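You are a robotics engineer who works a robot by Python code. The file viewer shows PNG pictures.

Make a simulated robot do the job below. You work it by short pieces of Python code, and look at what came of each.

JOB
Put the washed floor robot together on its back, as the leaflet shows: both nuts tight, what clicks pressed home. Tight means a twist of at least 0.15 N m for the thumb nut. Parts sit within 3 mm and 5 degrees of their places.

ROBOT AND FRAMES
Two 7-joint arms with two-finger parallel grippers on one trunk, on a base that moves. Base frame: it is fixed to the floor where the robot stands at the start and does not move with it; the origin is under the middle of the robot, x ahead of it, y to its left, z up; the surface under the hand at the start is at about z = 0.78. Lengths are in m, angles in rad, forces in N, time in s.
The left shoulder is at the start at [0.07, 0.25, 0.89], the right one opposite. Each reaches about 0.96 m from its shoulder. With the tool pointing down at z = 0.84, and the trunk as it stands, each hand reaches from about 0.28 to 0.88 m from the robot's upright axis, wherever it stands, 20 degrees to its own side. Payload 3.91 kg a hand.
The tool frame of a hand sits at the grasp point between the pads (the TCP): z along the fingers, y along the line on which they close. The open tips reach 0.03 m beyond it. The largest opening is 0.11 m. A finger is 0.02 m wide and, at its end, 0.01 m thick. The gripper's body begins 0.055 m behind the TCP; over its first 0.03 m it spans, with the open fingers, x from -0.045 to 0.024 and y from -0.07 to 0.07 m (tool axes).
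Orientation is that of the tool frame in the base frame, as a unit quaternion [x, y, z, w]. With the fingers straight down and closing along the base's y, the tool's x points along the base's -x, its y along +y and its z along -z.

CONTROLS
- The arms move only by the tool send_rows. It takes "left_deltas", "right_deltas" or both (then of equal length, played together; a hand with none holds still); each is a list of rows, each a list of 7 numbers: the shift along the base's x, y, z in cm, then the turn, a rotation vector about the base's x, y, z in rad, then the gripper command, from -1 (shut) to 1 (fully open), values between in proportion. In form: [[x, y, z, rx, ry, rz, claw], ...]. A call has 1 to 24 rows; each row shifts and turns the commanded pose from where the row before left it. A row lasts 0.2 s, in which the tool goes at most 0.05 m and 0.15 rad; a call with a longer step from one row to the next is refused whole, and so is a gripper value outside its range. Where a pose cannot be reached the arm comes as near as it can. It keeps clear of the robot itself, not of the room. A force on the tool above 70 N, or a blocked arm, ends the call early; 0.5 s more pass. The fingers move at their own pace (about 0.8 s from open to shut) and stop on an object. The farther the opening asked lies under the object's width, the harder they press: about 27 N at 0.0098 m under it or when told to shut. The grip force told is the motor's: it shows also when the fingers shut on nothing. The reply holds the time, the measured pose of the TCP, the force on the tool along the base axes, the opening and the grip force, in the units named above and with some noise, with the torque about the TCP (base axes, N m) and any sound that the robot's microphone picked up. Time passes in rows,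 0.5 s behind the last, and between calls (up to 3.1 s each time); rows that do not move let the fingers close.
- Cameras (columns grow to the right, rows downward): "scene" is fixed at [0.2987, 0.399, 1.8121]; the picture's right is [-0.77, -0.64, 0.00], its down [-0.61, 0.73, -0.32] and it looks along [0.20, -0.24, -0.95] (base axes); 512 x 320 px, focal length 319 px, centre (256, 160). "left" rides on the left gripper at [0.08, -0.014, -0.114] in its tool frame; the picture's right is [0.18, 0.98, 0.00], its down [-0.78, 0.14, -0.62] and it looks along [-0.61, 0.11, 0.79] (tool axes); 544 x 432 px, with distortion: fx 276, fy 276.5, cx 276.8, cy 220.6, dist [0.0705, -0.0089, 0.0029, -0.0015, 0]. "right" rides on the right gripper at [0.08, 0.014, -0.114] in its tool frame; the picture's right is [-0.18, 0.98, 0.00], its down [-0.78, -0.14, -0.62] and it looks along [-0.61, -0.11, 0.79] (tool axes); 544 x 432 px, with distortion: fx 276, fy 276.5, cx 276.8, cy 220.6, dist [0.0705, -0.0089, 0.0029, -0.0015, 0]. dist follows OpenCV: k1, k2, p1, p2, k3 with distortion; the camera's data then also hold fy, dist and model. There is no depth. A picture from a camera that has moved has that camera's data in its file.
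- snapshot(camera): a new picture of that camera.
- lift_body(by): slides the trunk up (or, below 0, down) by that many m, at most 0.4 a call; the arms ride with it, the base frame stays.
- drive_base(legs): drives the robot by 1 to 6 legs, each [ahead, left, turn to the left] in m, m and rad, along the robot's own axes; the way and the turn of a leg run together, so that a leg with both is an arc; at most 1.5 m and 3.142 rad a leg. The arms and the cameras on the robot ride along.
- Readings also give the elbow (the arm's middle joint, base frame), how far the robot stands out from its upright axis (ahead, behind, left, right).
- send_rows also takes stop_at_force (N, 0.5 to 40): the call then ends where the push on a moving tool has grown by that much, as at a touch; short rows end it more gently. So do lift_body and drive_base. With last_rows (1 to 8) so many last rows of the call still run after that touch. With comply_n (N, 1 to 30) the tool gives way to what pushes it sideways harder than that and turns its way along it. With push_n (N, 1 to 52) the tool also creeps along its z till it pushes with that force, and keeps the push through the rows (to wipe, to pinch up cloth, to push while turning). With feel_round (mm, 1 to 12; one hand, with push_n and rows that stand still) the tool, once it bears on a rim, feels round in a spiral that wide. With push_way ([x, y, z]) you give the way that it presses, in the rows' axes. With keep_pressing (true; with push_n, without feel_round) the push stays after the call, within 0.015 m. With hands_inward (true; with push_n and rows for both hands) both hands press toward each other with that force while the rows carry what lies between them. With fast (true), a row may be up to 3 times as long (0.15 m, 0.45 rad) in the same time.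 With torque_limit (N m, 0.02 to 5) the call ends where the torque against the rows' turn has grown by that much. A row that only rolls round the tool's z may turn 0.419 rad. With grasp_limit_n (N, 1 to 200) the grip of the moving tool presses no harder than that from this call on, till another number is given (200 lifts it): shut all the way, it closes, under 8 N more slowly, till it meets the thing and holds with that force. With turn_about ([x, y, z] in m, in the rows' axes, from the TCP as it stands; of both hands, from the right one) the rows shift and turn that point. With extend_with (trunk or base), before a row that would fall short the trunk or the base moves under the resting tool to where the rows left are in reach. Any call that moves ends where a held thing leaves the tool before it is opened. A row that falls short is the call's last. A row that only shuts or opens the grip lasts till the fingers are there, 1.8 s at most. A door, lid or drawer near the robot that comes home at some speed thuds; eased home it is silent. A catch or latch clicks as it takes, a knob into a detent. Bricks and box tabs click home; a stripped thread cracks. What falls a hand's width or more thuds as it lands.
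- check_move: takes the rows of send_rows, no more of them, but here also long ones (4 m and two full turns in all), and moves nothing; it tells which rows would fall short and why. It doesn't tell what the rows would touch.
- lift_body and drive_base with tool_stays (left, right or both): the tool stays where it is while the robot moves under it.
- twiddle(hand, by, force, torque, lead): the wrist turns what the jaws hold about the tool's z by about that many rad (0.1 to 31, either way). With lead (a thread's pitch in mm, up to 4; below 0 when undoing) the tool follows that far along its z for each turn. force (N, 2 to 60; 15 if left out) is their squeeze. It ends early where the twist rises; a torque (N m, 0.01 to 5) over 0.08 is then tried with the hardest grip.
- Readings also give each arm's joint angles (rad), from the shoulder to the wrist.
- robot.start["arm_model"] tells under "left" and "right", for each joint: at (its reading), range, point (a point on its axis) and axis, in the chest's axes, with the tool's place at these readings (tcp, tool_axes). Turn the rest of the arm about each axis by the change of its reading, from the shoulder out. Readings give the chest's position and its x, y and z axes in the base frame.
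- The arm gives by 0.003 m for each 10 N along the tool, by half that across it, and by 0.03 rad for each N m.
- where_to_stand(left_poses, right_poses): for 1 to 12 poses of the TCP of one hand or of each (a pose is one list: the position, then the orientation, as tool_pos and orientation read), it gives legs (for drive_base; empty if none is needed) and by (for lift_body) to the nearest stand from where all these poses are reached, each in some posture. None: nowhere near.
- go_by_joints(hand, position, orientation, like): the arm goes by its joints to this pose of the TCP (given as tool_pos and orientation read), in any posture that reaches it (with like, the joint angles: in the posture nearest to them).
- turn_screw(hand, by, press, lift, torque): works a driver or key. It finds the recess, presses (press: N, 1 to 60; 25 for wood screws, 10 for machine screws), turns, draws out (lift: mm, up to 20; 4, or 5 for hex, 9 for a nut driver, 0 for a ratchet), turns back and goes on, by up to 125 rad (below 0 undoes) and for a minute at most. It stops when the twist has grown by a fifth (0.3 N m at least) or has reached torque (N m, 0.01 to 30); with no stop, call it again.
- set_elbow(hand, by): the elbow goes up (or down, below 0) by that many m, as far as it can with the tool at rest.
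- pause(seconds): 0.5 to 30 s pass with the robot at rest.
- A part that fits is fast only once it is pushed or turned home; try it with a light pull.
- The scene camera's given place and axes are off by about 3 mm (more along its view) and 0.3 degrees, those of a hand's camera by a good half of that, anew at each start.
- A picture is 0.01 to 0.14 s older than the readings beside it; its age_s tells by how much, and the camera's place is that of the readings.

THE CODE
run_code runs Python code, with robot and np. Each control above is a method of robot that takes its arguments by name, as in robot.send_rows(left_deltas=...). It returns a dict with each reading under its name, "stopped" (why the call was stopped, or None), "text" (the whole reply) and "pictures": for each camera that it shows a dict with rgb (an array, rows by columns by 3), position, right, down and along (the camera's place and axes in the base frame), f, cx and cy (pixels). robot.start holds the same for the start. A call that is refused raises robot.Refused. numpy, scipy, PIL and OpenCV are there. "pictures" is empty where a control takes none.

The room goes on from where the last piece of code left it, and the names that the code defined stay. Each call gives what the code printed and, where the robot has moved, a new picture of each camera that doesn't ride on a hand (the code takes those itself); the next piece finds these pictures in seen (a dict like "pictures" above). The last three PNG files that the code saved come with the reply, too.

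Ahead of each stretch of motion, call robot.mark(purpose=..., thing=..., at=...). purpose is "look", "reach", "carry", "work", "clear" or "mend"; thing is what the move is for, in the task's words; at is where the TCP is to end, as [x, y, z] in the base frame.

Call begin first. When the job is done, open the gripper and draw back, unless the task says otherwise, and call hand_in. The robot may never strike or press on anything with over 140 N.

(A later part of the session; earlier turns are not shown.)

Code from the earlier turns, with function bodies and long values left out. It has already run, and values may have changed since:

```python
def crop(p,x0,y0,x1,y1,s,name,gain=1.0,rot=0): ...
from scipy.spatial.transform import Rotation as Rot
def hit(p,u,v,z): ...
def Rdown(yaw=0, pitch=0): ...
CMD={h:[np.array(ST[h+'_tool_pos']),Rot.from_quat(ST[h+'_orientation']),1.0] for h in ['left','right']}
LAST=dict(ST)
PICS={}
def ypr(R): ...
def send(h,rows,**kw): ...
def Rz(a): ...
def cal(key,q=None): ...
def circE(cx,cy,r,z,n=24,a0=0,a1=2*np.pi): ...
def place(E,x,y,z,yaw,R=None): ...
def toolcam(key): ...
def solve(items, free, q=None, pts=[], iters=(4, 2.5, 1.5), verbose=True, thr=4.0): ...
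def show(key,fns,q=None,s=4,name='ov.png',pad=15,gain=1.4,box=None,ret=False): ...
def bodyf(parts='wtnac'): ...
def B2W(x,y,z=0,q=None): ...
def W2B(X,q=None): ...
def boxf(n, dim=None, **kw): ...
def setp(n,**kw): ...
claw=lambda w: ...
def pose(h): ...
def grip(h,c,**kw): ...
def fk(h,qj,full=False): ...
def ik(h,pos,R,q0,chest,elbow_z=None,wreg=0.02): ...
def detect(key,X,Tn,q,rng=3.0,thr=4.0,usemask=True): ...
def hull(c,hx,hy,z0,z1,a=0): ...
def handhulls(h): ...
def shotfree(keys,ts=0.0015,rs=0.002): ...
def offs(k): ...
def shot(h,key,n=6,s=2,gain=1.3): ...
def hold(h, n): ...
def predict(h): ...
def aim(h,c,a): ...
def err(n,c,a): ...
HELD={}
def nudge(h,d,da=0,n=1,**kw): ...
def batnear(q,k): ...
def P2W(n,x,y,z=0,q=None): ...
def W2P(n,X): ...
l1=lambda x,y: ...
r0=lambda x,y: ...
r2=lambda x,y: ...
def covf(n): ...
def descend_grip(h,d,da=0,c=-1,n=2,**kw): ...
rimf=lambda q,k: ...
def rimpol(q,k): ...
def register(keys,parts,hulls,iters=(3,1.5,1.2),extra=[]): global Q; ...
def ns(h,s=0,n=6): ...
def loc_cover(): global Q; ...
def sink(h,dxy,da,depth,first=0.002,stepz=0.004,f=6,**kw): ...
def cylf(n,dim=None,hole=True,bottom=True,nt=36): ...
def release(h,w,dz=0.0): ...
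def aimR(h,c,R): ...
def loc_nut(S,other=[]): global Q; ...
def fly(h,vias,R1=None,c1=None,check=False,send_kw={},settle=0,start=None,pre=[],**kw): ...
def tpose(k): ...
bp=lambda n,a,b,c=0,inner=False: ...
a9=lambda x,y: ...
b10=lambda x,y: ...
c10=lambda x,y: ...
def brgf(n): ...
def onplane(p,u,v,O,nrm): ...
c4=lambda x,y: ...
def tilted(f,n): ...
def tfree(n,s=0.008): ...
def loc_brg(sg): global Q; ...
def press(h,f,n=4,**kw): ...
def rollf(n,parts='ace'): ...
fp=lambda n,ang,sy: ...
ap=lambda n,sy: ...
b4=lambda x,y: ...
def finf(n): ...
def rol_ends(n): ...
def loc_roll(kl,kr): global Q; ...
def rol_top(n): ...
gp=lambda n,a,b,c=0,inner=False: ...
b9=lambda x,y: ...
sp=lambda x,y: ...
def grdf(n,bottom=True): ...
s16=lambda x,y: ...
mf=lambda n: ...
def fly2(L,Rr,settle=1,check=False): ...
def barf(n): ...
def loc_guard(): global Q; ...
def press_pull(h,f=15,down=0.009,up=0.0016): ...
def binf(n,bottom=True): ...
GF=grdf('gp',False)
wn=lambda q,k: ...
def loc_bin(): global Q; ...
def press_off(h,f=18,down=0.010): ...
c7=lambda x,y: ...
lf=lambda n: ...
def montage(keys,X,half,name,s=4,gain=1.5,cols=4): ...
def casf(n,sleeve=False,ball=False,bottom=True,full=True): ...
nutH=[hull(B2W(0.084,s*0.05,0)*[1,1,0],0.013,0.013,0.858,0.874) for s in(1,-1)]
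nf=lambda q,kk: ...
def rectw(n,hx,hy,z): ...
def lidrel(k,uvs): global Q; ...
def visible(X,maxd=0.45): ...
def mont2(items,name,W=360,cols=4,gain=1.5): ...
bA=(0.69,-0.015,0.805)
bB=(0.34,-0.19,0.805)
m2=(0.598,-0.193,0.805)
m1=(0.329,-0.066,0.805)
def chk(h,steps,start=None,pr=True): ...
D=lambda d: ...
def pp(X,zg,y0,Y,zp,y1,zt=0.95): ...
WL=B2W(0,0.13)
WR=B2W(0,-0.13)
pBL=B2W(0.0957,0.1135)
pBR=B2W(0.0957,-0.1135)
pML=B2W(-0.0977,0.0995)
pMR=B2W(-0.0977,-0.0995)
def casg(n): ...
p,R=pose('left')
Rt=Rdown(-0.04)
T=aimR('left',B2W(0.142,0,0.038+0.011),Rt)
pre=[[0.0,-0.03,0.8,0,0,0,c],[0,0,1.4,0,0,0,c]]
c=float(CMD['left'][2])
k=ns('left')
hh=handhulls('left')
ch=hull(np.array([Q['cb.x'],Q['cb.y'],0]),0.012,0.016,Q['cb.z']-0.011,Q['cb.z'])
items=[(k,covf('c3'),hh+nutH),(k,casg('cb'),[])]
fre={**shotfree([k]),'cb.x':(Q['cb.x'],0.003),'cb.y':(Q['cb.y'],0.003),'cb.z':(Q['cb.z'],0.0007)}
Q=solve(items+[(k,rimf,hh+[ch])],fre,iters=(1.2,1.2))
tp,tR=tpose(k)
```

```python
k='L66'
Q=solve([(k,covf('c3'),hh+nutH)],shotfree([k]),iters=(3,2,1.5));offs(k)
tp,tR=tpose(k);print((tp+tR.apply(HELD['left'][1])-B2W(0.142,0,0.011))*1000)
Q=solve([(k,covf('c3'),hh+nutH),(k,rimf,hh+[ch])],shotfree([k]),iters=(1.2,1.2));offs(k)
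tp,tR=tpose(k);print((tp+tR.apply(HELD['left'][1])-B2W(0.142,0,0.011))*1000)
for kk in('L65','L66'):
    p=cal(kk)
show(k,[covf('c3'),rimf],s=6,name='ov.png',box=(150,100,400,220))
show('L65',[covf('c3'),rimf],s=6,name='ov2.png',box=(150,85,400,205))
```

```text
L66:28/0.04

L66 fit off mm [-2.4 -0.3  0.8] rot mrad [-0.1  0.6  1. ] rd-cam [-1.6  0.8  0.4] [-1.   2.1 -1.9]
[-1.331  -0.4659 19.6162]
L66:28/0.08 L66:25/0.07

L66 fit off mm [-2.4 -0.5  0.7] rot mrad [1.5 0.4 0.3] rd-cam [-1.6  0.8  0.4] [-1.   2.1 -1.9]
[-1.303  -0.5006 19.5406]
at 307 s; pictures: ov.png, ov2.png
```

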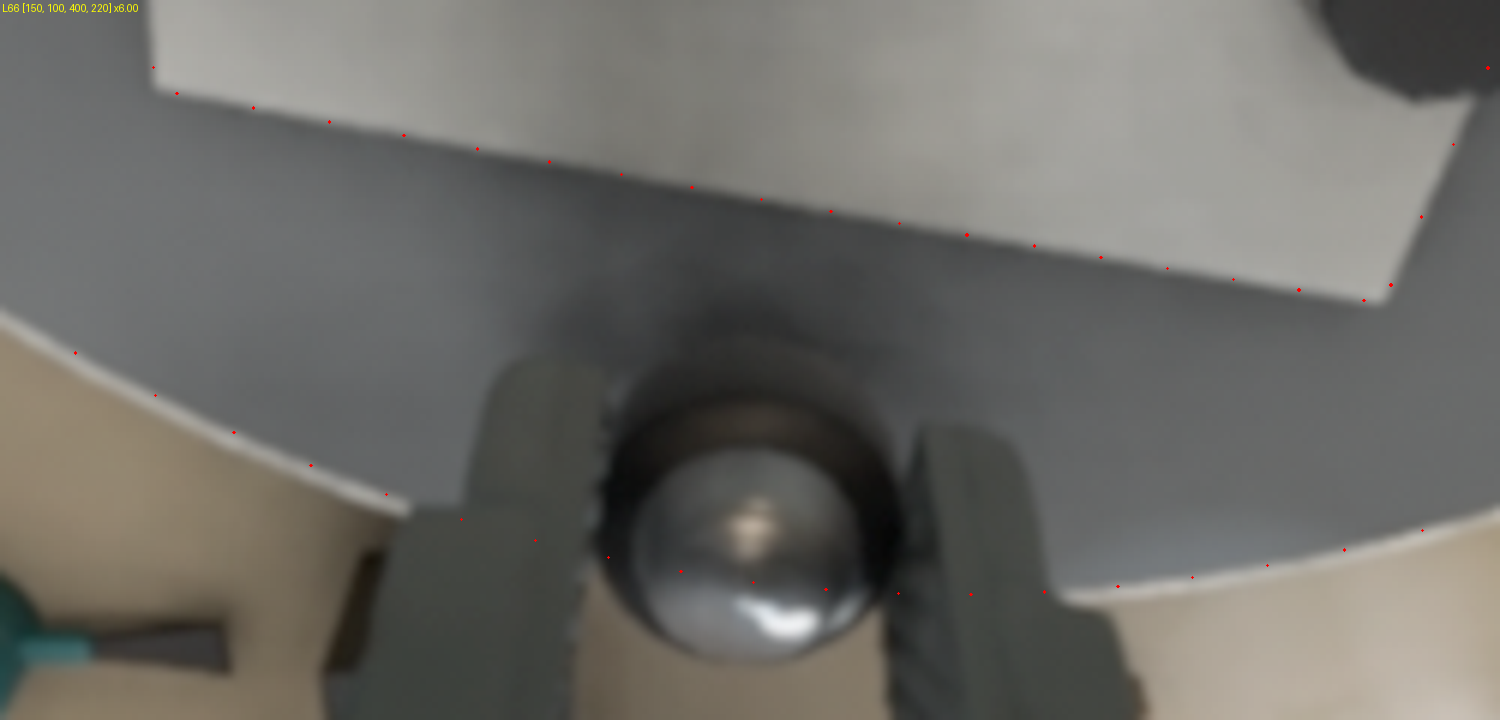

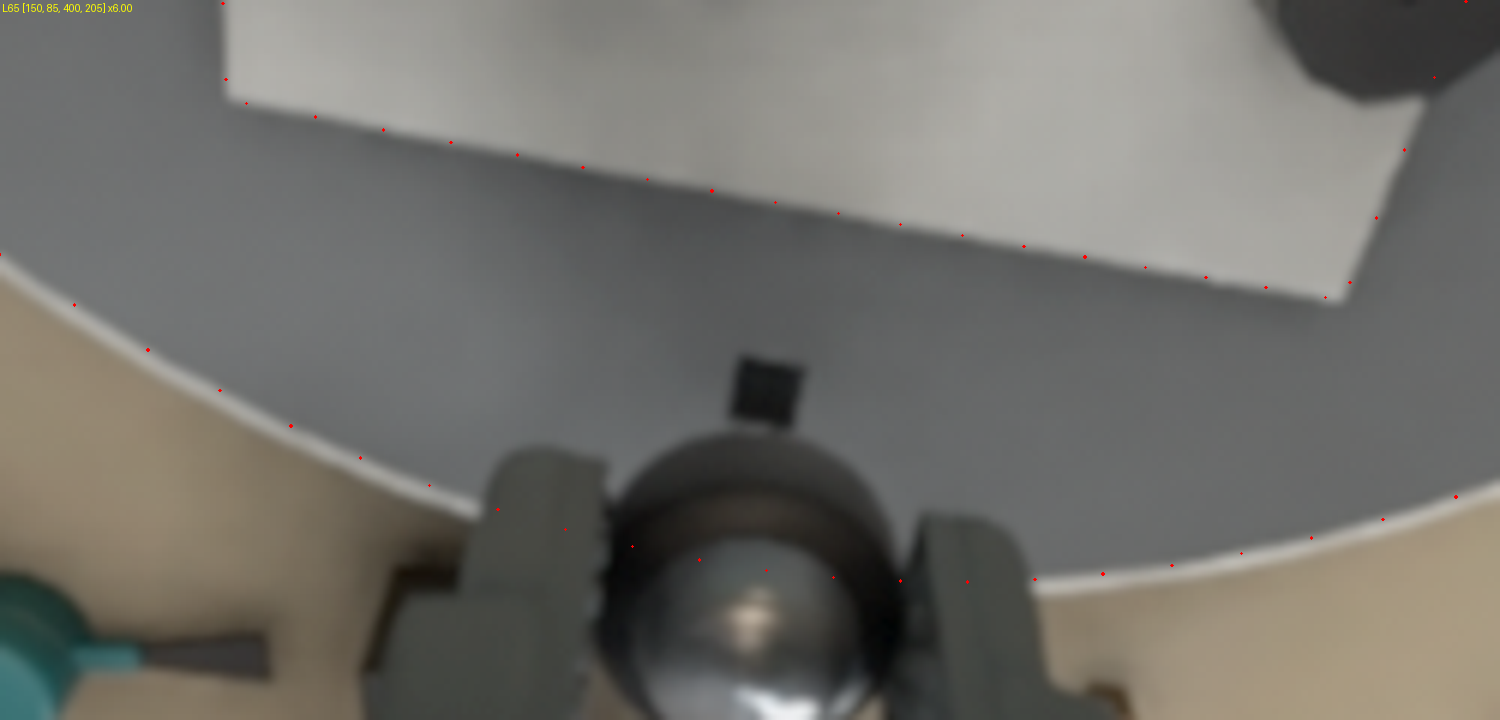

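```python
r=sink('left',(0.0012,0.0005),0,0.022,first=0.002,stepz=0.003,f=6)
def casreg(k):
    global Q
    hh=handhulls('left')
    for i in range(3): Q[f'{k}.t{i}']=float(np.array(LAST['left_tool_pos'])[i]-toolcam(k)[0][i])*0.7;Q[f'{k}.r{i}']=0.
    Q=solve([(k,covf('c3'),hh+nutH)],shotfree([k]),iters=(5,3,2,1.5));offs(k)
    tp,tR=tpose(k);print('caster err',(tp+tR.apply(HELD['left'][1])-B2W(0.142,0,0.011))*1000)
k=ns('left');casreg(k)
show(k,[covf('c3'),rimf],s=5,name='ov.png',box=(150,100,400,240))
```

```text
left t 309.8 pos [0.6073 0.1078 0.8852] ypr [-2.51  0.02  0.02] (rd [0.606  0.1087 0.8856] ) F [-0.4, 1.9, 0.3] T [-0.13, -0.03, 0.02] w 0.0282 gf 26.9 | stopped: stopped in row 9 (left hand): the force on the tool changed by as much as was asked; the commanded pose now lies on the row's line, as far along as the tool got
   >> heard: snap / stopped in row 9 (left hand): the force on the tool changed by as much as was asked; the commanded pose now lies on the row's line, as far along as the tool got
L67:25/0.08

L67 fit off mm [-1.5 -0.4  0.6] rot mrad [-0.6  0.3  1.3] rd-cam [-1.3  0.9  0.4] [ 1.7 -0.4 -0.2]
caster err [ 0.5065  0.3684 -0.5282]
at 310 s; pictures: scene, ov.png
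```

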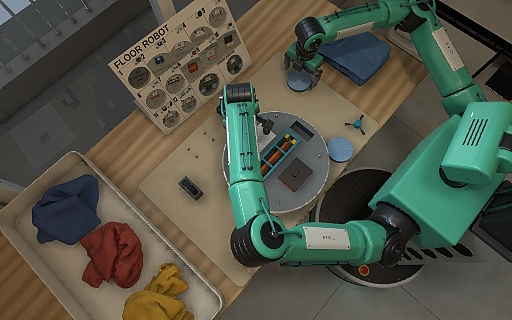

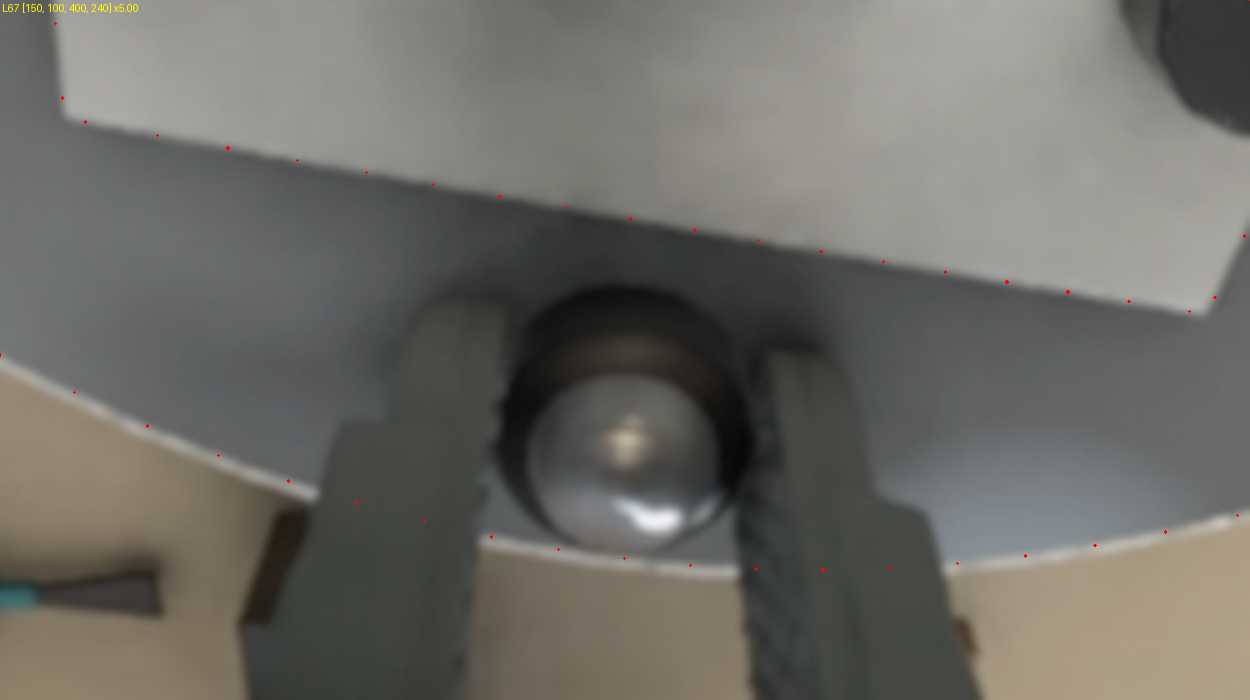

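```python
def pull(h,up=0.0016):
    c=float(CMD[h][2]);z0=LAST[h+'_tool_pos'][2]
    r=send(h,[[0,0,up*100,0,0,0,c]]+[[0,0,0,0,0,0,c]]*3);print('mean',r.get(h+'_mean force'),'dz mm',round((r[h+'_tool_pos'][2]-z0)*1000,2));return r
robot.mark(purpose='work',thing='caster',at=[0.606,0.108,0.886])
r=pull('left')
k=ns('left');casreg(k)
# look at wheel pictures for the next grasp
print(visible(np.array([0.6193,0.3519,0.83]))[:8]);print(visible(np.array([0.7074,0.0724,0.83]))[:8])
```

```text
left t 310.6 pos [0.6074 0.1079 0.8851] ypr [-2.51 -0.01  0.01] (rd [0.6059 0.1088 0.8856] ) F [1.0, -1.7, -1.9] T [-0.16, -0.04, 0.0] w 0.0282 gf 26.9 | stopped: None
mean [1.09, -1.22, -2.46] dz mm 0.0
L68:25/0.08

L68 fit off mm [-1.6 -0.4  0.6] rot mrad [-0.5  0.3  1.2] rd-cam [-1.5  0.9  0.5] [ 1.8  0.1 -0.1]
caster err [ 0.5006  0.4099 -0.5321]
[(np.float64(0.118), 'L31', [169, 33]), (np.float64(0.142), 'L30', [182, 28]), (np.float64(0.319), 'L1', [474, 224])]
[(np.float64(0.26), 'L28', [506, 173]), (np.float64(0.263), 'L29', [490, 195]), (np.float64(0.265), 'L27', [501, 168]), (np.float64(0.267), 'L26', [499, 166]), (np.float64(0.268), 'L25', [491, 168]), (np.float64(0.27), 'L22', [467, 225]), (np.float64(0.28), 'L65', [230, 230]), (np.float64(0.281), 'L21', [456, 215])]
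at 311 s; pictures: scene
```

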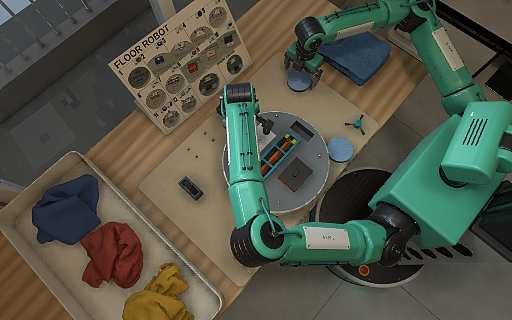

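```python
w1=(0.6193,0.3519,0.825);w2=(0.7074,0.0724,0.825)
mont2([('L30',w1,130),('L1',w1,60),('L25',w2,70),('L29',w2,70),('S1',w1,20),('S1',w2,20)],'a.png',W=480,cols=3,gain=2.0)
up=[((0.606,0.108,0.95),D(-2))]
print('L w2');chk('left',up+pp((0.7074,0.0724),0.857,4.6,WR,0.886,-2.3)+pp(w1,0.857,-2.4,WL,0.886,-2.3))
print('L w1,w2');chk('left',up+pp(w1,0.857,-2.4,WL,0.886,-2.3)+pp((0.7074,0.0724),0.857,4.6,WR,0.886,-2.3))
for y0,y1 in[(-30,-30),(0,0),(-60,-60),(30,30)]:
    print('L bA',y0);chk('left',up+pp(bA,0.832,y0,pBL,0.894,y1))
for y0,y1 in[(53,60),(30,60),(-127,-110),(-105,-95)]:
    print('L m1',y0,y1);chk('left',up+pp(m1,0.825,y0,pML,0.887,y1))
```

```text
L w2
left hand would fall short: row 2, 3, 4, 5 (row 2: joint 1, 2 at its end (1 is at the shoulder); short by 0.032 m and 0.035 rad; another posture of the arm reaches the last pose; with extend_with the robot looks for a place from which the rows are in reach)
L w1,w2
left hand would fall short: row 8, 9, 10, 11 (row 8: joint 1, 2 at its end (1 is at the shoulder); short by 0.029 m and 0.0 rad; another posture of the arm reaches the last pose; with extend_with the robot looks for a place from which the rows are in reach)
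L bA -30
left hand would fall short: row 2, 3, 4, 5 (row 2: joint 1, 2 at its end (1 is at the shoulder); short by 0.078 m and 0.244 rad; another posture of the arm reaches the last pose; with extend_with the robot looks for a place from which the rows are in reach)
L bA 0
left hand would fall short: row 2, 3, 4, 5 (row 2: joint 1, 2 at its end (1 is at the shoulder); short by 0.078 m and 0.017 rad; another posture of the arm reaches the last pose; with extend_with the robot looks for a place from which the rows are in reach)
L bA -60
left hand would fall short: row 2, 3, 4, 5 (row 2: joint 1, 2 at its end (1 is at the shoulder); short by 0.078 m and 0.524 rad; another posture of the arm reaches the last pose; with extend_with the robot looks for a place from which the rows are in reach)
L bA 30
left hand would fall short: row 2, 3, 4, 5 (row 2: joint 2 at its end (1 is at the shoulder); short by 0.079 m and 0.297 rad; another posture of the arm reaches the last pose; with extend_with the robot looks for a place from which the rows are in reach)
L m1 53 60
left hand would fall short: row 2, 3, 4 (row 2: joint 2 at its end (1 is at the shoulder); short by 0.025 m and 0.07 rad; another posture of the arm reaches the last pose; with extend_with the robot looks for a place from which the rows are in reach)
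L m1 30 60
left hand would fall short: row 2, 3, 4 (row 2: joint 2 at its end (1 is at the shoulder); short by 0.026 m and 0.035 rad; another posture of the arm reaches the last pose; with extend_with the robot looks for a place from which the rows are in reach)
L m1 -127 -110
left hand would fall short: row 2, 3, 4 (row 2: joint 2 at its end (1 is at the shoulder); short by 0.024 m and 0.157 rad; another posture of the arm reaches the last pose; with extend_with the robot looks for a place from which the rows are in reach)
L m1 -105 -95
left hand would fall short: row 2, 3, 4 (row 2: joint 2 at its end (1 is at the shoulder); short by 0.023 m and 0.122 rad; another posture of the arm reaches the last pose; with extend_with the robot looks for a place from which the rows are in reach)
at 311 s; pictures: scene, a.png
```

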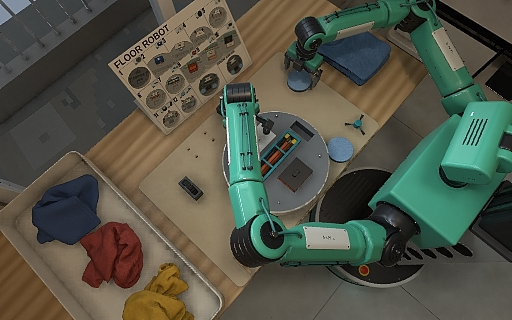

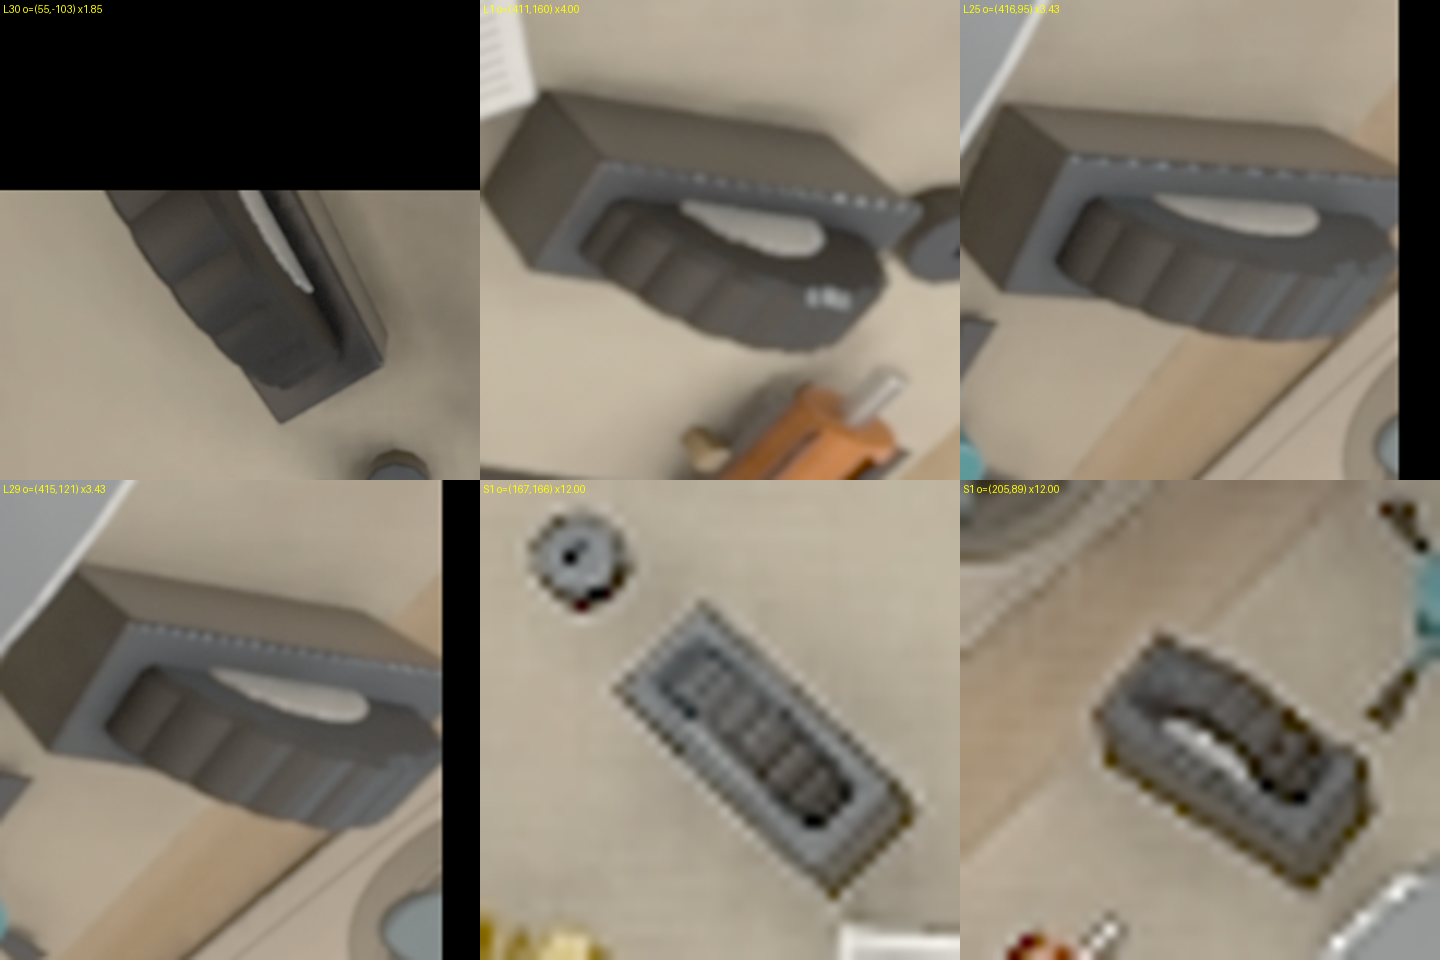

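```python
bx0,by0,bh0=LAST['robot x, y, heading']
def virt(steps,leg):
    # express targets as they would lie if the base had done leg (ahead,left,turn)
    a,l,t=leg;o0=np.array([bx0,by0,0]);o1=o0+Rz(bh0+t/2)@np.array([a,l,0]);M=Rot.from_euler('z',-t)
    return [(o0+M.apply(np.array(X,float)-o1),M*R) for X,R in steps]
def ok(h,steps,leg):
    t=chk(h,virt(steps,leg),pr=False);return 'OK' if 'every row' in t else t[t.find('row'):t.find('rad')+3][:110]
for leg in [(0,-0.09,0),(0,-0.11,0),(0,-0.05,-0.1),(0,0,-0.18),(0.04,-0.08,0),(0.03,-0.05,-0.08)]:
    print('== leg',leg)
    print(' L w2',ok('left',up+pp((0.7074,0.0724),0.857,4.6,WR,0.886,-2.3),leg))
    print(' L bA',ok('left',up+pp(bA,0.832,-30,pBL,0.894,-30),leg))
    print(' L m1',ok('left',up+pp(m1,0.825,40,pML,0.887,60),leg))
    upR=[((0.597,-0.194,0.95),D(92))]
    print(' R bB',ok('right',upR+pp(bB,0.832,90,pBR,0.894,90),leg))
    print(' R m2',ok('right',upR+pp(m2,0.825,92,pMR,0.887,95),leg))
print(LAST['left_joint angles'],LAST['right_joint angles'],LAST['left_elbow'],LAST['right_elbow'],LAST['stands out'])
```

```text
== leg (0, -0.09, 0)
 L w2 OK
 L bA row 2, 3, 4 (row 2: joint 1, 2 at its end (1 is at the shoulder); short by 0.019 m and 0.07 rad
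 L m1 OK
 R bB row 5, 6, 7 (row 5: the arm would meet the other arm; short by 0.053 m and 0.0 rad
 R m2 OK
== leg (0, -0.11, 0)
 L w2 OK
 L bA row 2, 4 (row 2: joint 1, 2 at its end (1 is at the shoulder); short by 0.007 m and 0.017 rad
 L m1 OK
 R bB row 5, 6, 7 (row 5: the arm would meet the other arm; short by 0.067 m and 0.0 rad
 R m2 OK
== leg (0, -0.05, -0.1)
 L w2 OK
 L bA OK
 L m1 OK
 R bB row 5, 6, 7 (row 5: the arm would meet the other arm; short by 0.047 m and 0.0 rad
 R m2 OK
== leg (0, 0, -0.18)
 L w2 OK
 L bA OK
 L m1 OK
 R bB row 5, 6, 7 (row 5: the arm would meet the other arm; short by 0.03 m and 0.0 rad
 R m2 OK
== leg (0.04, -0.08, 0)
 L w2 OK
 L bA OK
 L m1 row 3 (row 3: joint 4 at its end (1 is at the shoulder); short by 0.011 m and 0.0 rad
 R bB row 5, 6, 7 (row 5: the arm would meet the other arm; short by 0.017 m and 0.0 rad
 R m2 OK
== leg (0.03, -0.05, -0.08)
 L w2 OK
 L bA OK
 L m1 row 3 (row 3: joint 4 at its end (1 is at the shoulder); short by 0.005 m and 0.0 rad
 R bB row 5, 6, 7 (row 5: the arm would meet the other arm; short by 0.02 m and 0.0 rad
 R m2 OK
[-0.77, 2.457, 0.901, 1.648, 2.152, -1.449, 0.74] [1.852, 0.356, -1.562, 1.499, 1.827, -1.696, -0.51] [0.3285, 0.3567, 1.1141] [0.409, -0.5132, 0.9957] [0.675, 0.29, 0.579, 0.439]
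at 311 s; pictures: scene
```

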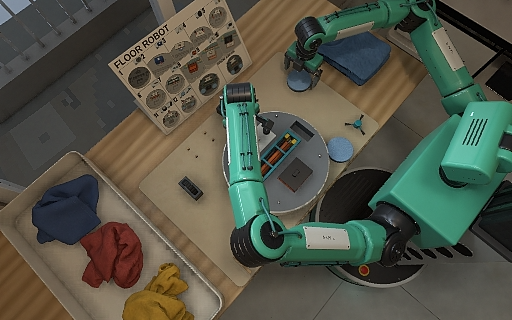

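```python
robot.mark(purpose='clear',thing='caster',at=[0.606,0.108,0.925])
release('left',0.038)
p,R=pose('left')
robot.mark(purpose='reach',thing='wheel',at=[0.6193,0.3519,0.858])
fly('left',[(p[0],p[1],0.94),(0.6193,0.3519,0.93),(0.6193,0.3519,0.884)],Rdown(-0.042),claw(0.038),settle=1,rad=0.028)
k=ns('left');print(k)
show(k,[boxf('w1','whl')],s=4,name='ov.png',gain=2.0,pad=40)
```

```text
left t 311.6 pos [0.6062 0.1086 0.8868] ypr [-2.41 -0.34  0.41] (rd [0.6041 0.1101 0.8882] ) F [0.0, 0.1, 0.5] T [0.03, 0.0, -0.01] w 0.0384 gf 0.0 | stopped: None
left t 314.3 pos [0.6217 0.3517 0.8824] ypr [-2.59  0.41  0.04] (rd [0.6202 0.3522 0.883 ] ) F [-0.2, -0.2, 0.2] T [-0.02, -0.03, -0.02] w 0.0384 gf 0.1 | stopped: None
L69
at 314 s; pictures: scene, ov.png
```

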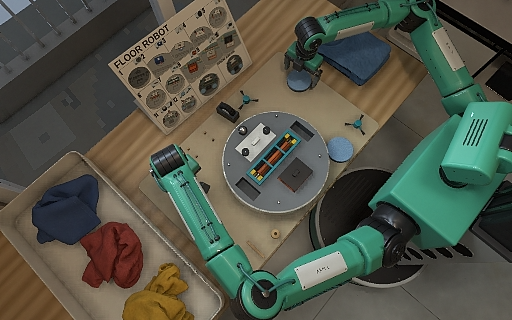

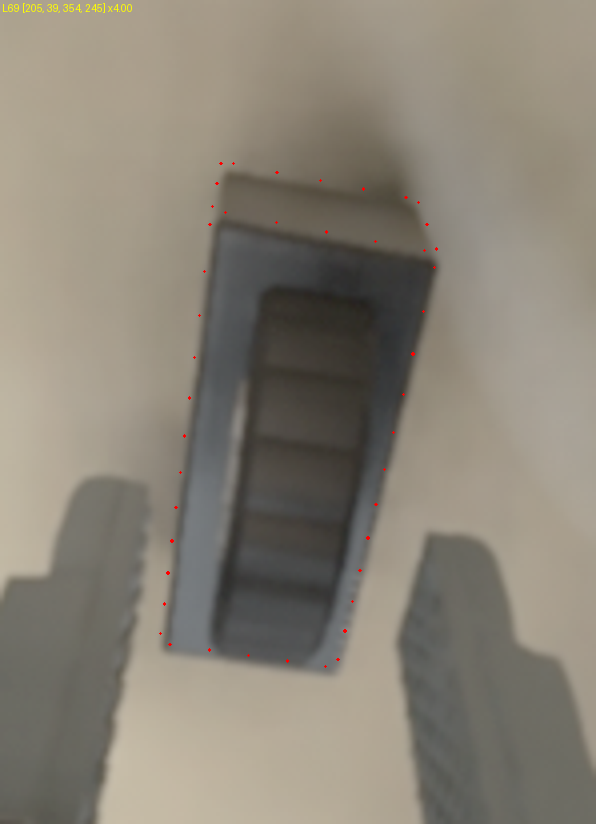

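```python
k='L69';hh=handhulls('left')
def wfree(n,sz=0.001): return {n+'.x':(Q[n+'.x'],0.004),n+'.y':(Q[n+'.y'],0.004),n+'.z':(Q[n+'.z'],sz),n+'.a':(Q[n+'.a'],0.03)}
setp('wh',x=Q['w1.x']+0.001,y=Q['w1.y'],z=Q['w1.z'],a=Q['w1.a'])
Q=solve([(k,boxf('wh','whl'),hh)],wfree('wh'),iters=(3,2,1.5))
show(k,[boxf('wh','whl')],s=4,name='ov.png',gain=2.0,pad=40)
p,R=tpose(k);g=np.array([Q['wh.x'],Q['wh.y'],Q['wh.z']+0.003+0.0287]);da=Q['wh.a']-ypr(R)[0];print(g-p,da)
assert np.abs((g-p)[:2]).max()<0.005
r=descend_grip('left',g-p,da=da,n=2)
k=ns('left');hh=handhulls('left')
Q=solve([(k,boxf('wh','whl'),hh)],wfree('wh'),iters=(4,3,2,1.5))
hold('left','wh');print(HELD['left'])
show(k,[boxf('wh','whl')],s=3.5,name='ov2.png',gain=2.0,pad=40)
```

```text
L69:44/0.13
wh.x=0.6201(0.2), wh.y=0.3524(0.1), wh.z=0.8273(0.5), wh.a=-0.0404(3.4)
[-0.0016  0.0007 -0.0234] 0.0047497501842760845
left t 315.7 pos [0.6186 0.3528 0.8615] ypr [-2.05  0.45 -0.02] (rd [0.6177 0.3528 0.8591] ) F [-0.1, 0.5, -0.4] T [0.01, -0.02, 0.06] w 0.0175 gf 26.7 | stopped: None
L70:23/0.21
wh.x=0.6194(0.2), wh.y=0.3527(0.3), wh.z=0.8272(0.7), wh.a=-0.0401(8.7)
('wh', array([-0.0011, -0.0001,  0.0343]), np.float64(-0.00444485712480034))
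at 316 s; pictures: scene, ov.png, ov2.png
```

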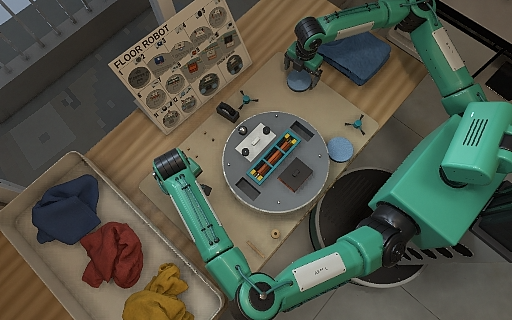

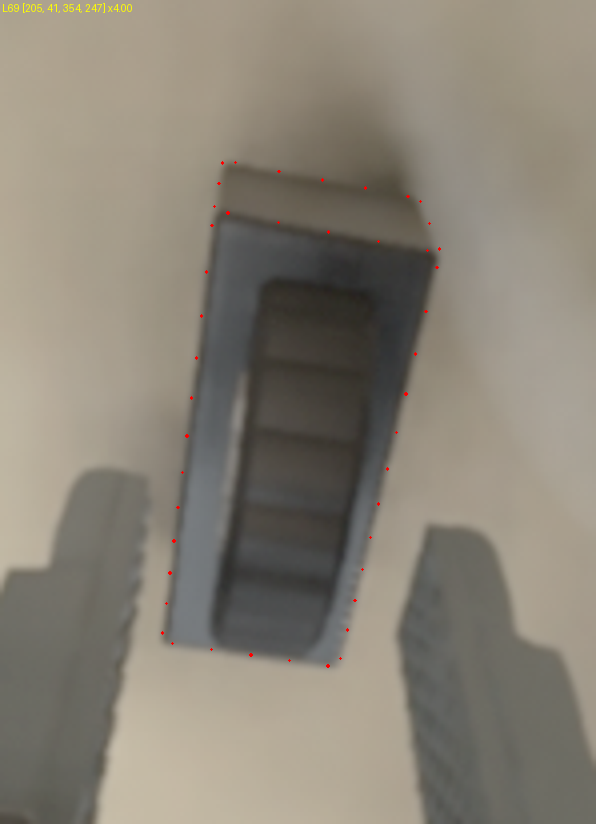

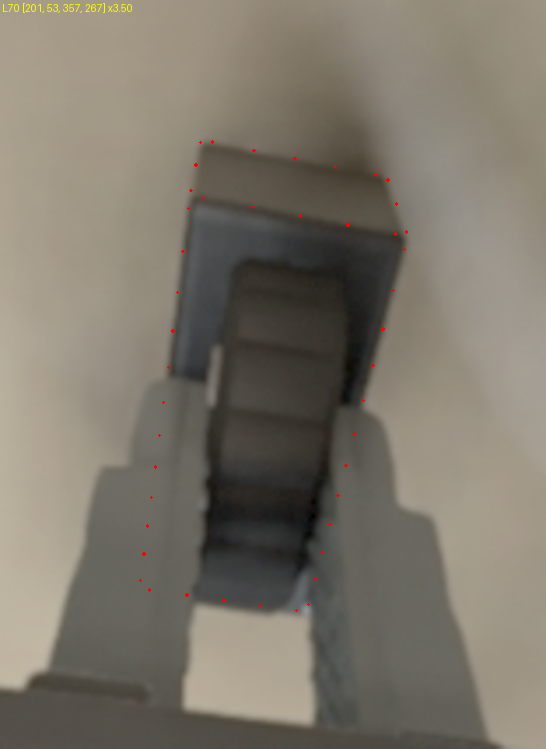

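```python
p,R=pose('left');Rt=Rot.from_euler('z',Q['ba']-Q['wh.a'])*R
T=aimR('left',B2W(0,0.13,0.0385),Rt)
robot.mark(purpose='carry',thing='wheel',at=(T-[0,0,0.0385]).tolist())
fly('left',[(p[0],p[1],0.955),(T[0],T[1],0.955),T],Rt,None,settle=2,rad=0.03)
k=ns('left');predict('left');print(k)
show(k,[boxf('wh','whl'),bodyf('w'),GF,rimf],s=2.5,name='ov.png',box=(0,0,544,300),gain=1.7)
```

```text
left t 318.1 pos [0.4685 0.2411 0.9293] ypr [-2.    0.5  -0.03] (rd [0.468  0.2416 0.9277] ) F [0.5, -0.2, -0.6] T [-0.01, -0.02, -0.02] w 0.0175 gf 27.1 | stopped: None
L71
at 318 s; pictures: scene, ov.png
```

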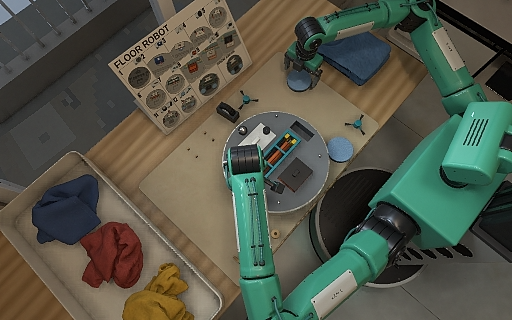

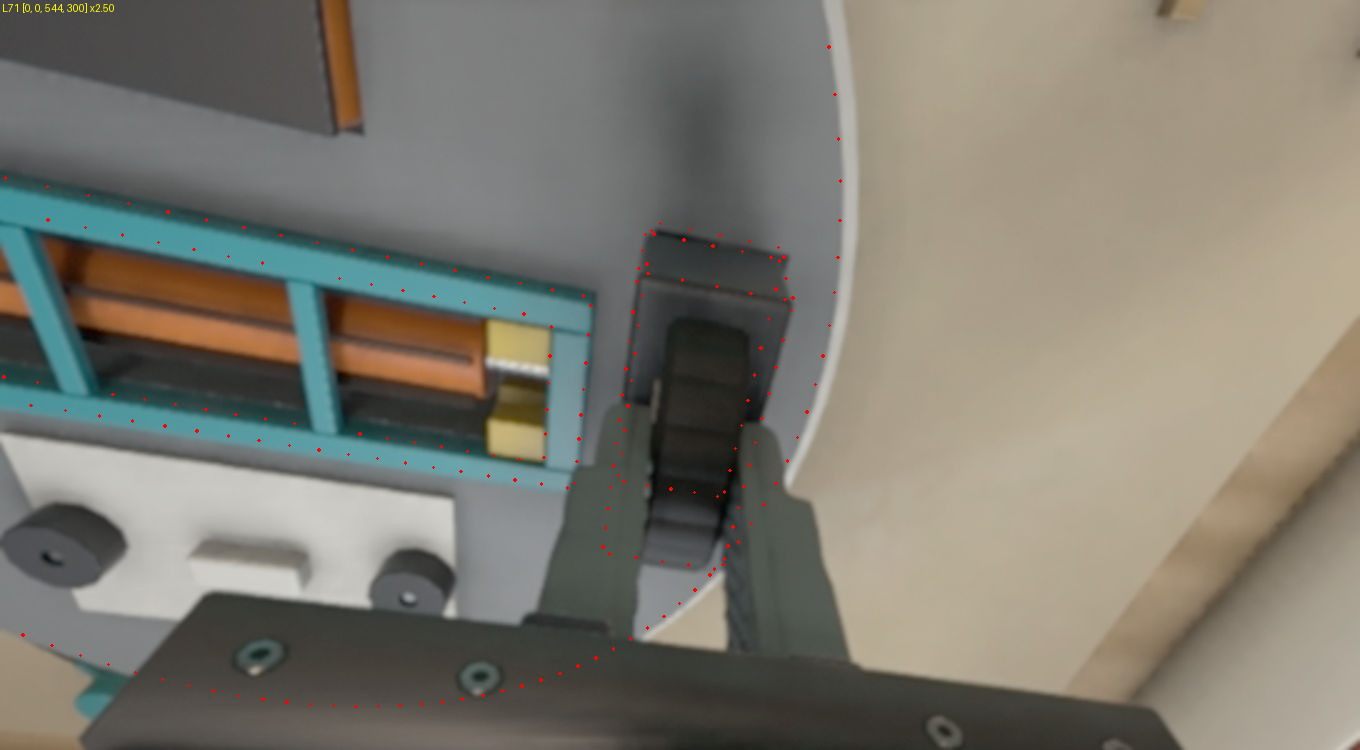

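```python
k='L71';hh=handhulls('left')
crop(PICS[k],240,78,330,135,14,'z.png',gain=2.0)
# refit the placed guard from the well-registered pictures, as a reference
print({kk:[round(Q[f'{kk}.t{i}']*1000,1) for i in range(3)] for kk in ('L58','L59','L60','L57') if f'{kk}.t0' in Q})
for i in range(3): Q[f'{k}.t{i}']=0.;Q[f'{k}.r{i}']=0.
Q[k+'.t1']=-0.0008;Q[k+'.t2']=-0.0012
wH=hull(np.array([Q['wh.x'],Q['wh.y'],0]),0.0385,0.0178,Q['wh.z']-0.033,Q['wh.z']+0.0,Q['wh.a'])
Q=solve([(k,covf('c3'),hh+nutH+[wH]),(k,rimf,hh+[wH])],shotfree([k]),iters=(2,1.5,1.2));offs(k)
show(k,[boxf('wh','whl'),bodyf('wn'),covf('c3'),GF,rimf],s=2.5,name='ov.png',box=(0,0,544,300),gain=1.7)
```

```text
{'L58': [0.0, 0.0, 0.0], 'L59': [np.float64(-0.7), np.float64(-0.2), np.float64(-0.7)], 'L60': [0.0, 0.0, 0.0], 'L57': [0.0, 0.0, 0.0]}
L71:21/0.07 L71:11/0.07

L71 fit off mm [-1.1 -0.9 -1.2] rot mrad [-0.2  0.5 -0.4] rd-cam [-0.5  0.5 -1.6] [ 0.3 -0.7  0.9]
at 318 s; pictures: z.png, ov.png
```

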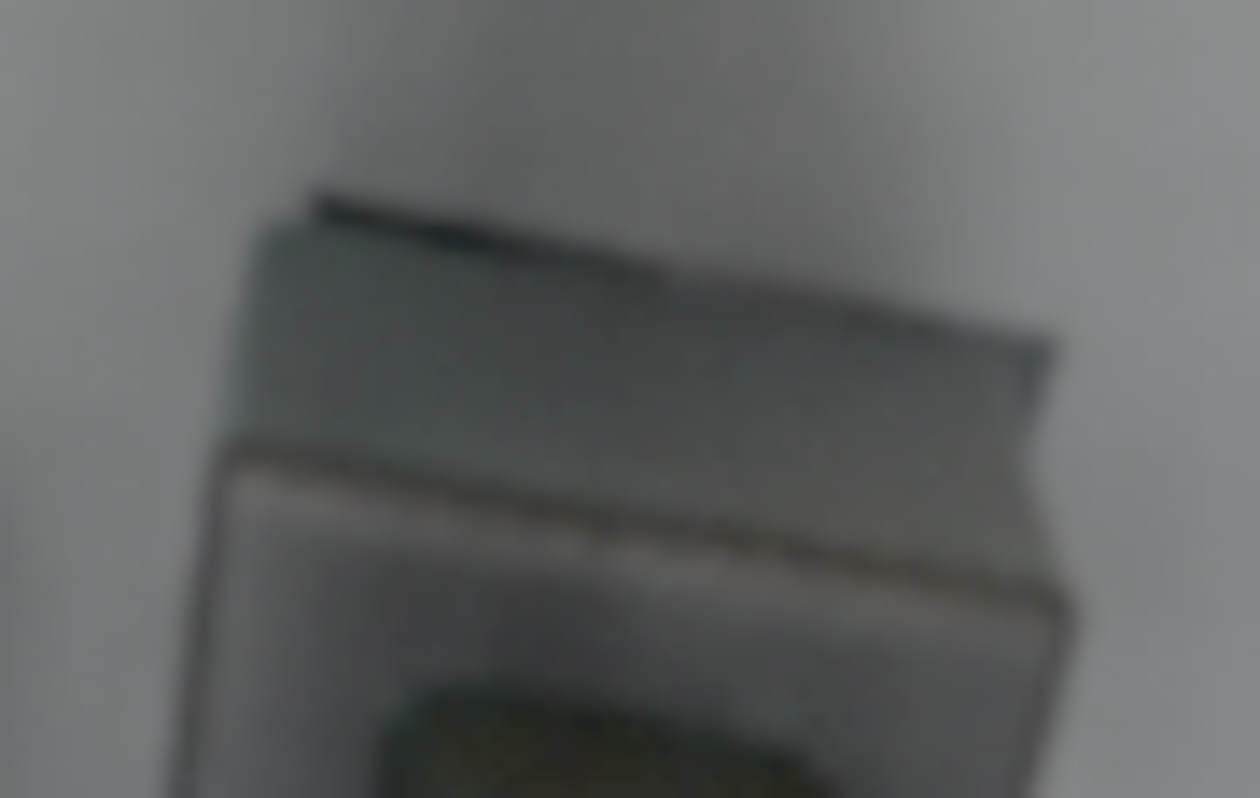

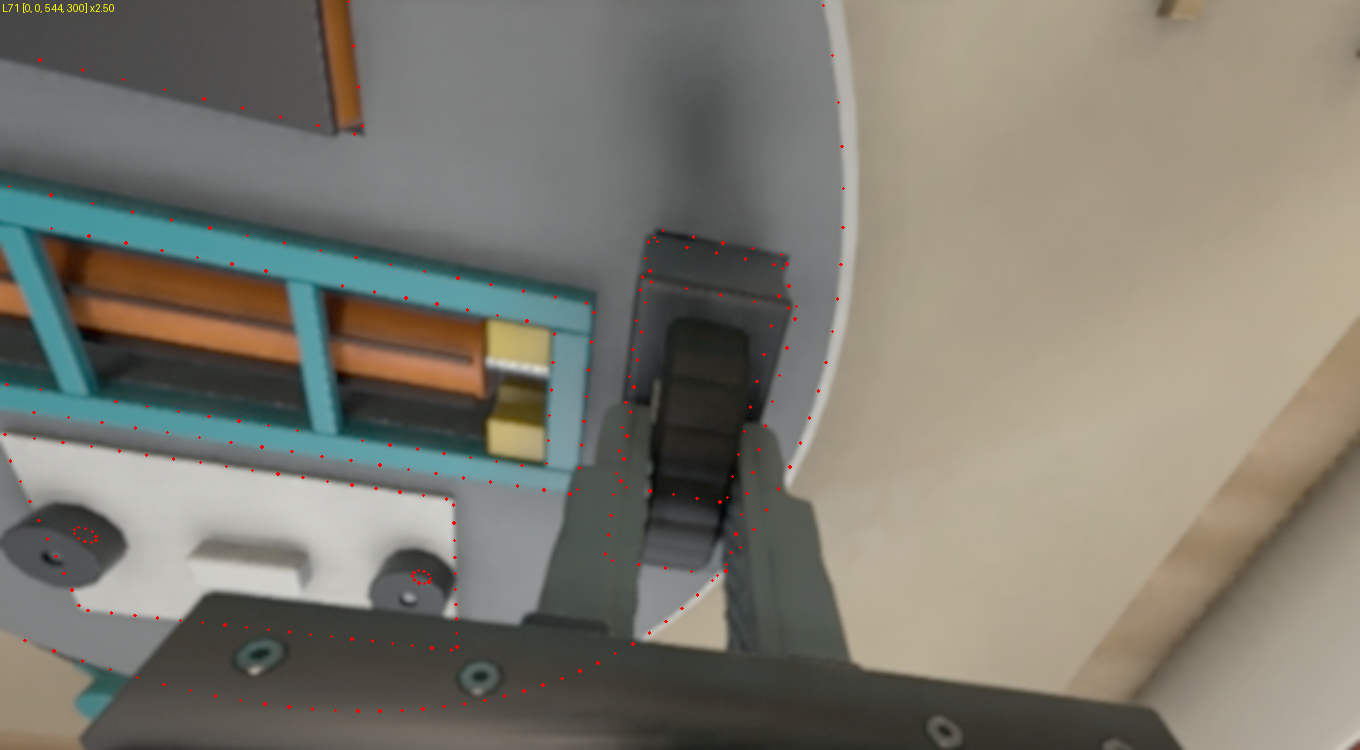

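```python
k='L71';p=cal(k)
for uv in [(240+310/14-.5,78+186/14-.5),(240+1060/14-.5,78+333/14-.5)]: print(W2B(hit(p,*uv,Q['bz'])).round(4))
print('model',-Q['whx'],Q['wy']-Q['why'],Q['wy']+Q['why'])
tp,tR=tpose(k);c=tp+tR.apply(HELD['left'][1]);print('by grasp',(W2B(c)-[0,0.1299,0])*1000,np.degrees(ypr(tR)[0]+HELD['left'][2]-Q['ba']))
setp('wh',x=c[0],y=c[1],z=c[2])
wtop=lambda n:boxf(n,'whl',bottom=False,vert=False)
Q=solve([(k,wtop('wh'),hh)],wfree('wh',0.0005),iters=(2,1.5,1.2))
d,da=err('wh',B2W(0,0.1299),Q['ba'])
show(k,[boxf('wh','whl'),bodyf('w')],s=7,name='ov.png',box=(225,75,345,240),gain=1.9)
```

```text
[-0.0387  0.1122  0.    ]
[-0.0389  0.1467  0.    ]
model -0.03831805763746545 0.11257464414608856 0.14714821437003386
by grasp [-1.1536 -2.7681 37.9582] 0.04489999884077863
L71:10/0.20
wh.x=0.4678(0.3), wh.y=0.2400(0.4), wh.z=0.8940(0.5), wh.a=-0.0376(15.2)
ERR mm [-1.52 -2.69 38.17] deg 0.17
at 318 s; pictures: ov.png
```

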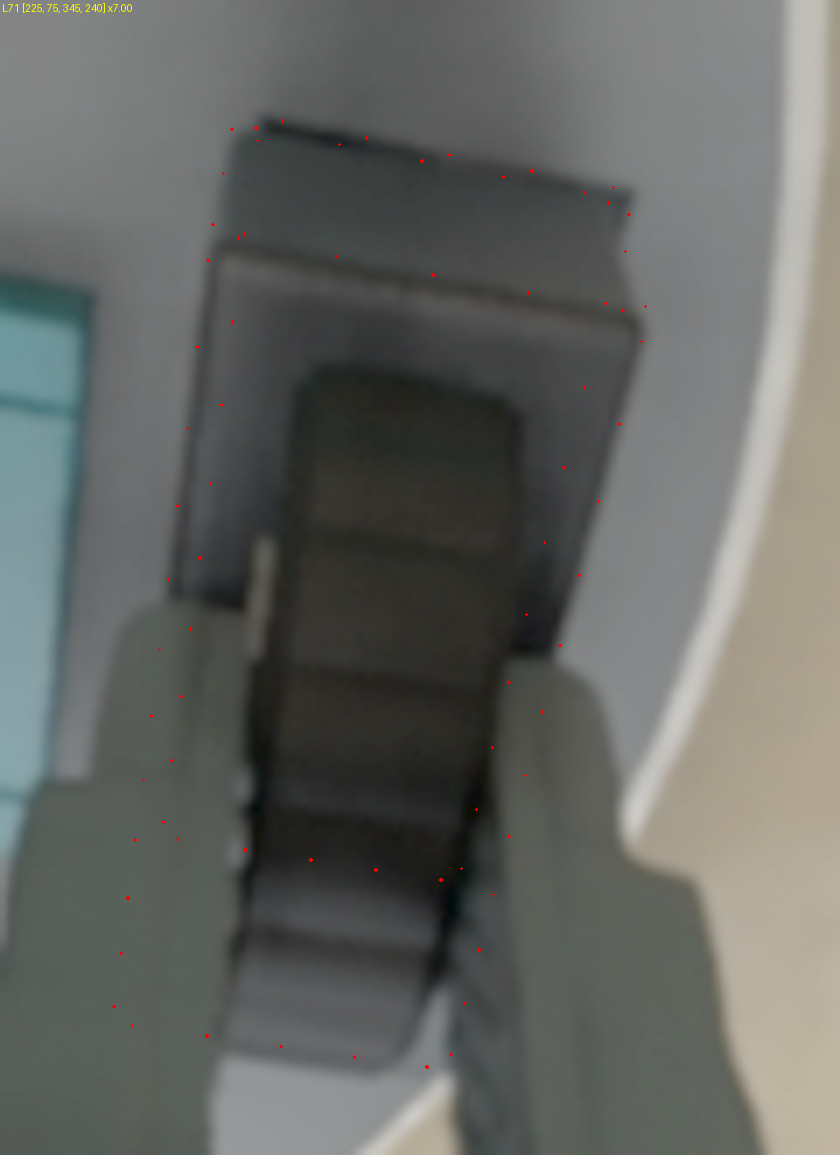

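```python
r=sink('left',(0.0009,0.00235),-0.001,0.041,first=0.003,stepz=0.005,f=8)
k=ns('left');print(k)
crop(PICS[k],170,40,400,270,4,'z.png',gain=1.9)
```

```text
left t 321.1 pos [0.4687 0.2438 0.8881] ypr [-2.15  0.29  0.01] (rd [0.4689 0.2443 0.8886] ) F [0.3, -1.9, -1.9] T [0.0, 0.09, 0.01] w 0.0175 gf 27.1 | stopped: stopped in row 11 (left hand): the force on the tool changed by as much as was asked; the commanded pose now lies on the row's line, as far along as the tool got
   >> heard: snap / stopped in row 11 (left hand): the force on the tool changed by as much as was asked; the commanded pose now lies on the row's line, as far along as the tool got
L72
at 321 s; pictures: scene, z.png
```

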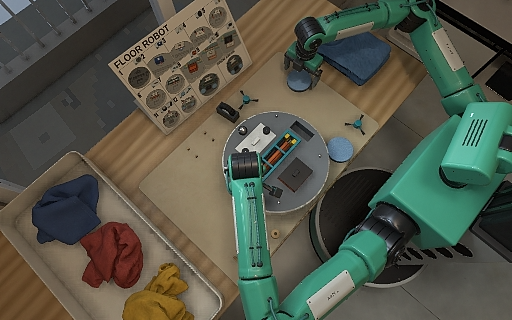

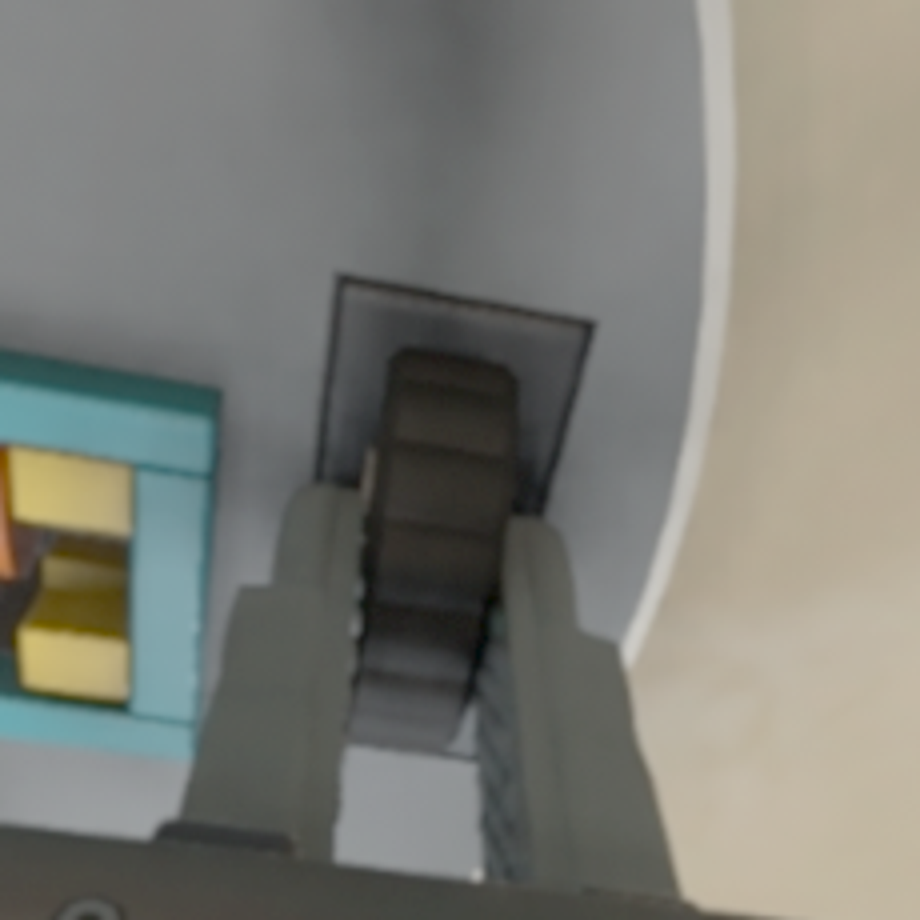

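```python
robot.mark(purpose='work',thing='wheel',at=[0.4687,0.2438,0.889])
r=pull('left',0.0012)
mont2([('L66',bA,60),('L65',bA,60),('R54',bB,90),('R55',bB,90)],'a.png',W=720,cols=2)
```

```text
left t 322.0 pos [0.4687 0.2438 0.8882] ypr [-2.16  0.3   0.02] (rd [0.469  0.2443 0.8886] ) F [-1.0, -1.1, -5.5] T [0.03, 0.09, 0.01] w 0.0175 gf 27.2 | stopped: None
mean [-0.55, -1.77, -5.23] dz mm 0.0
at 322 s; pictures: scene, a.png
```

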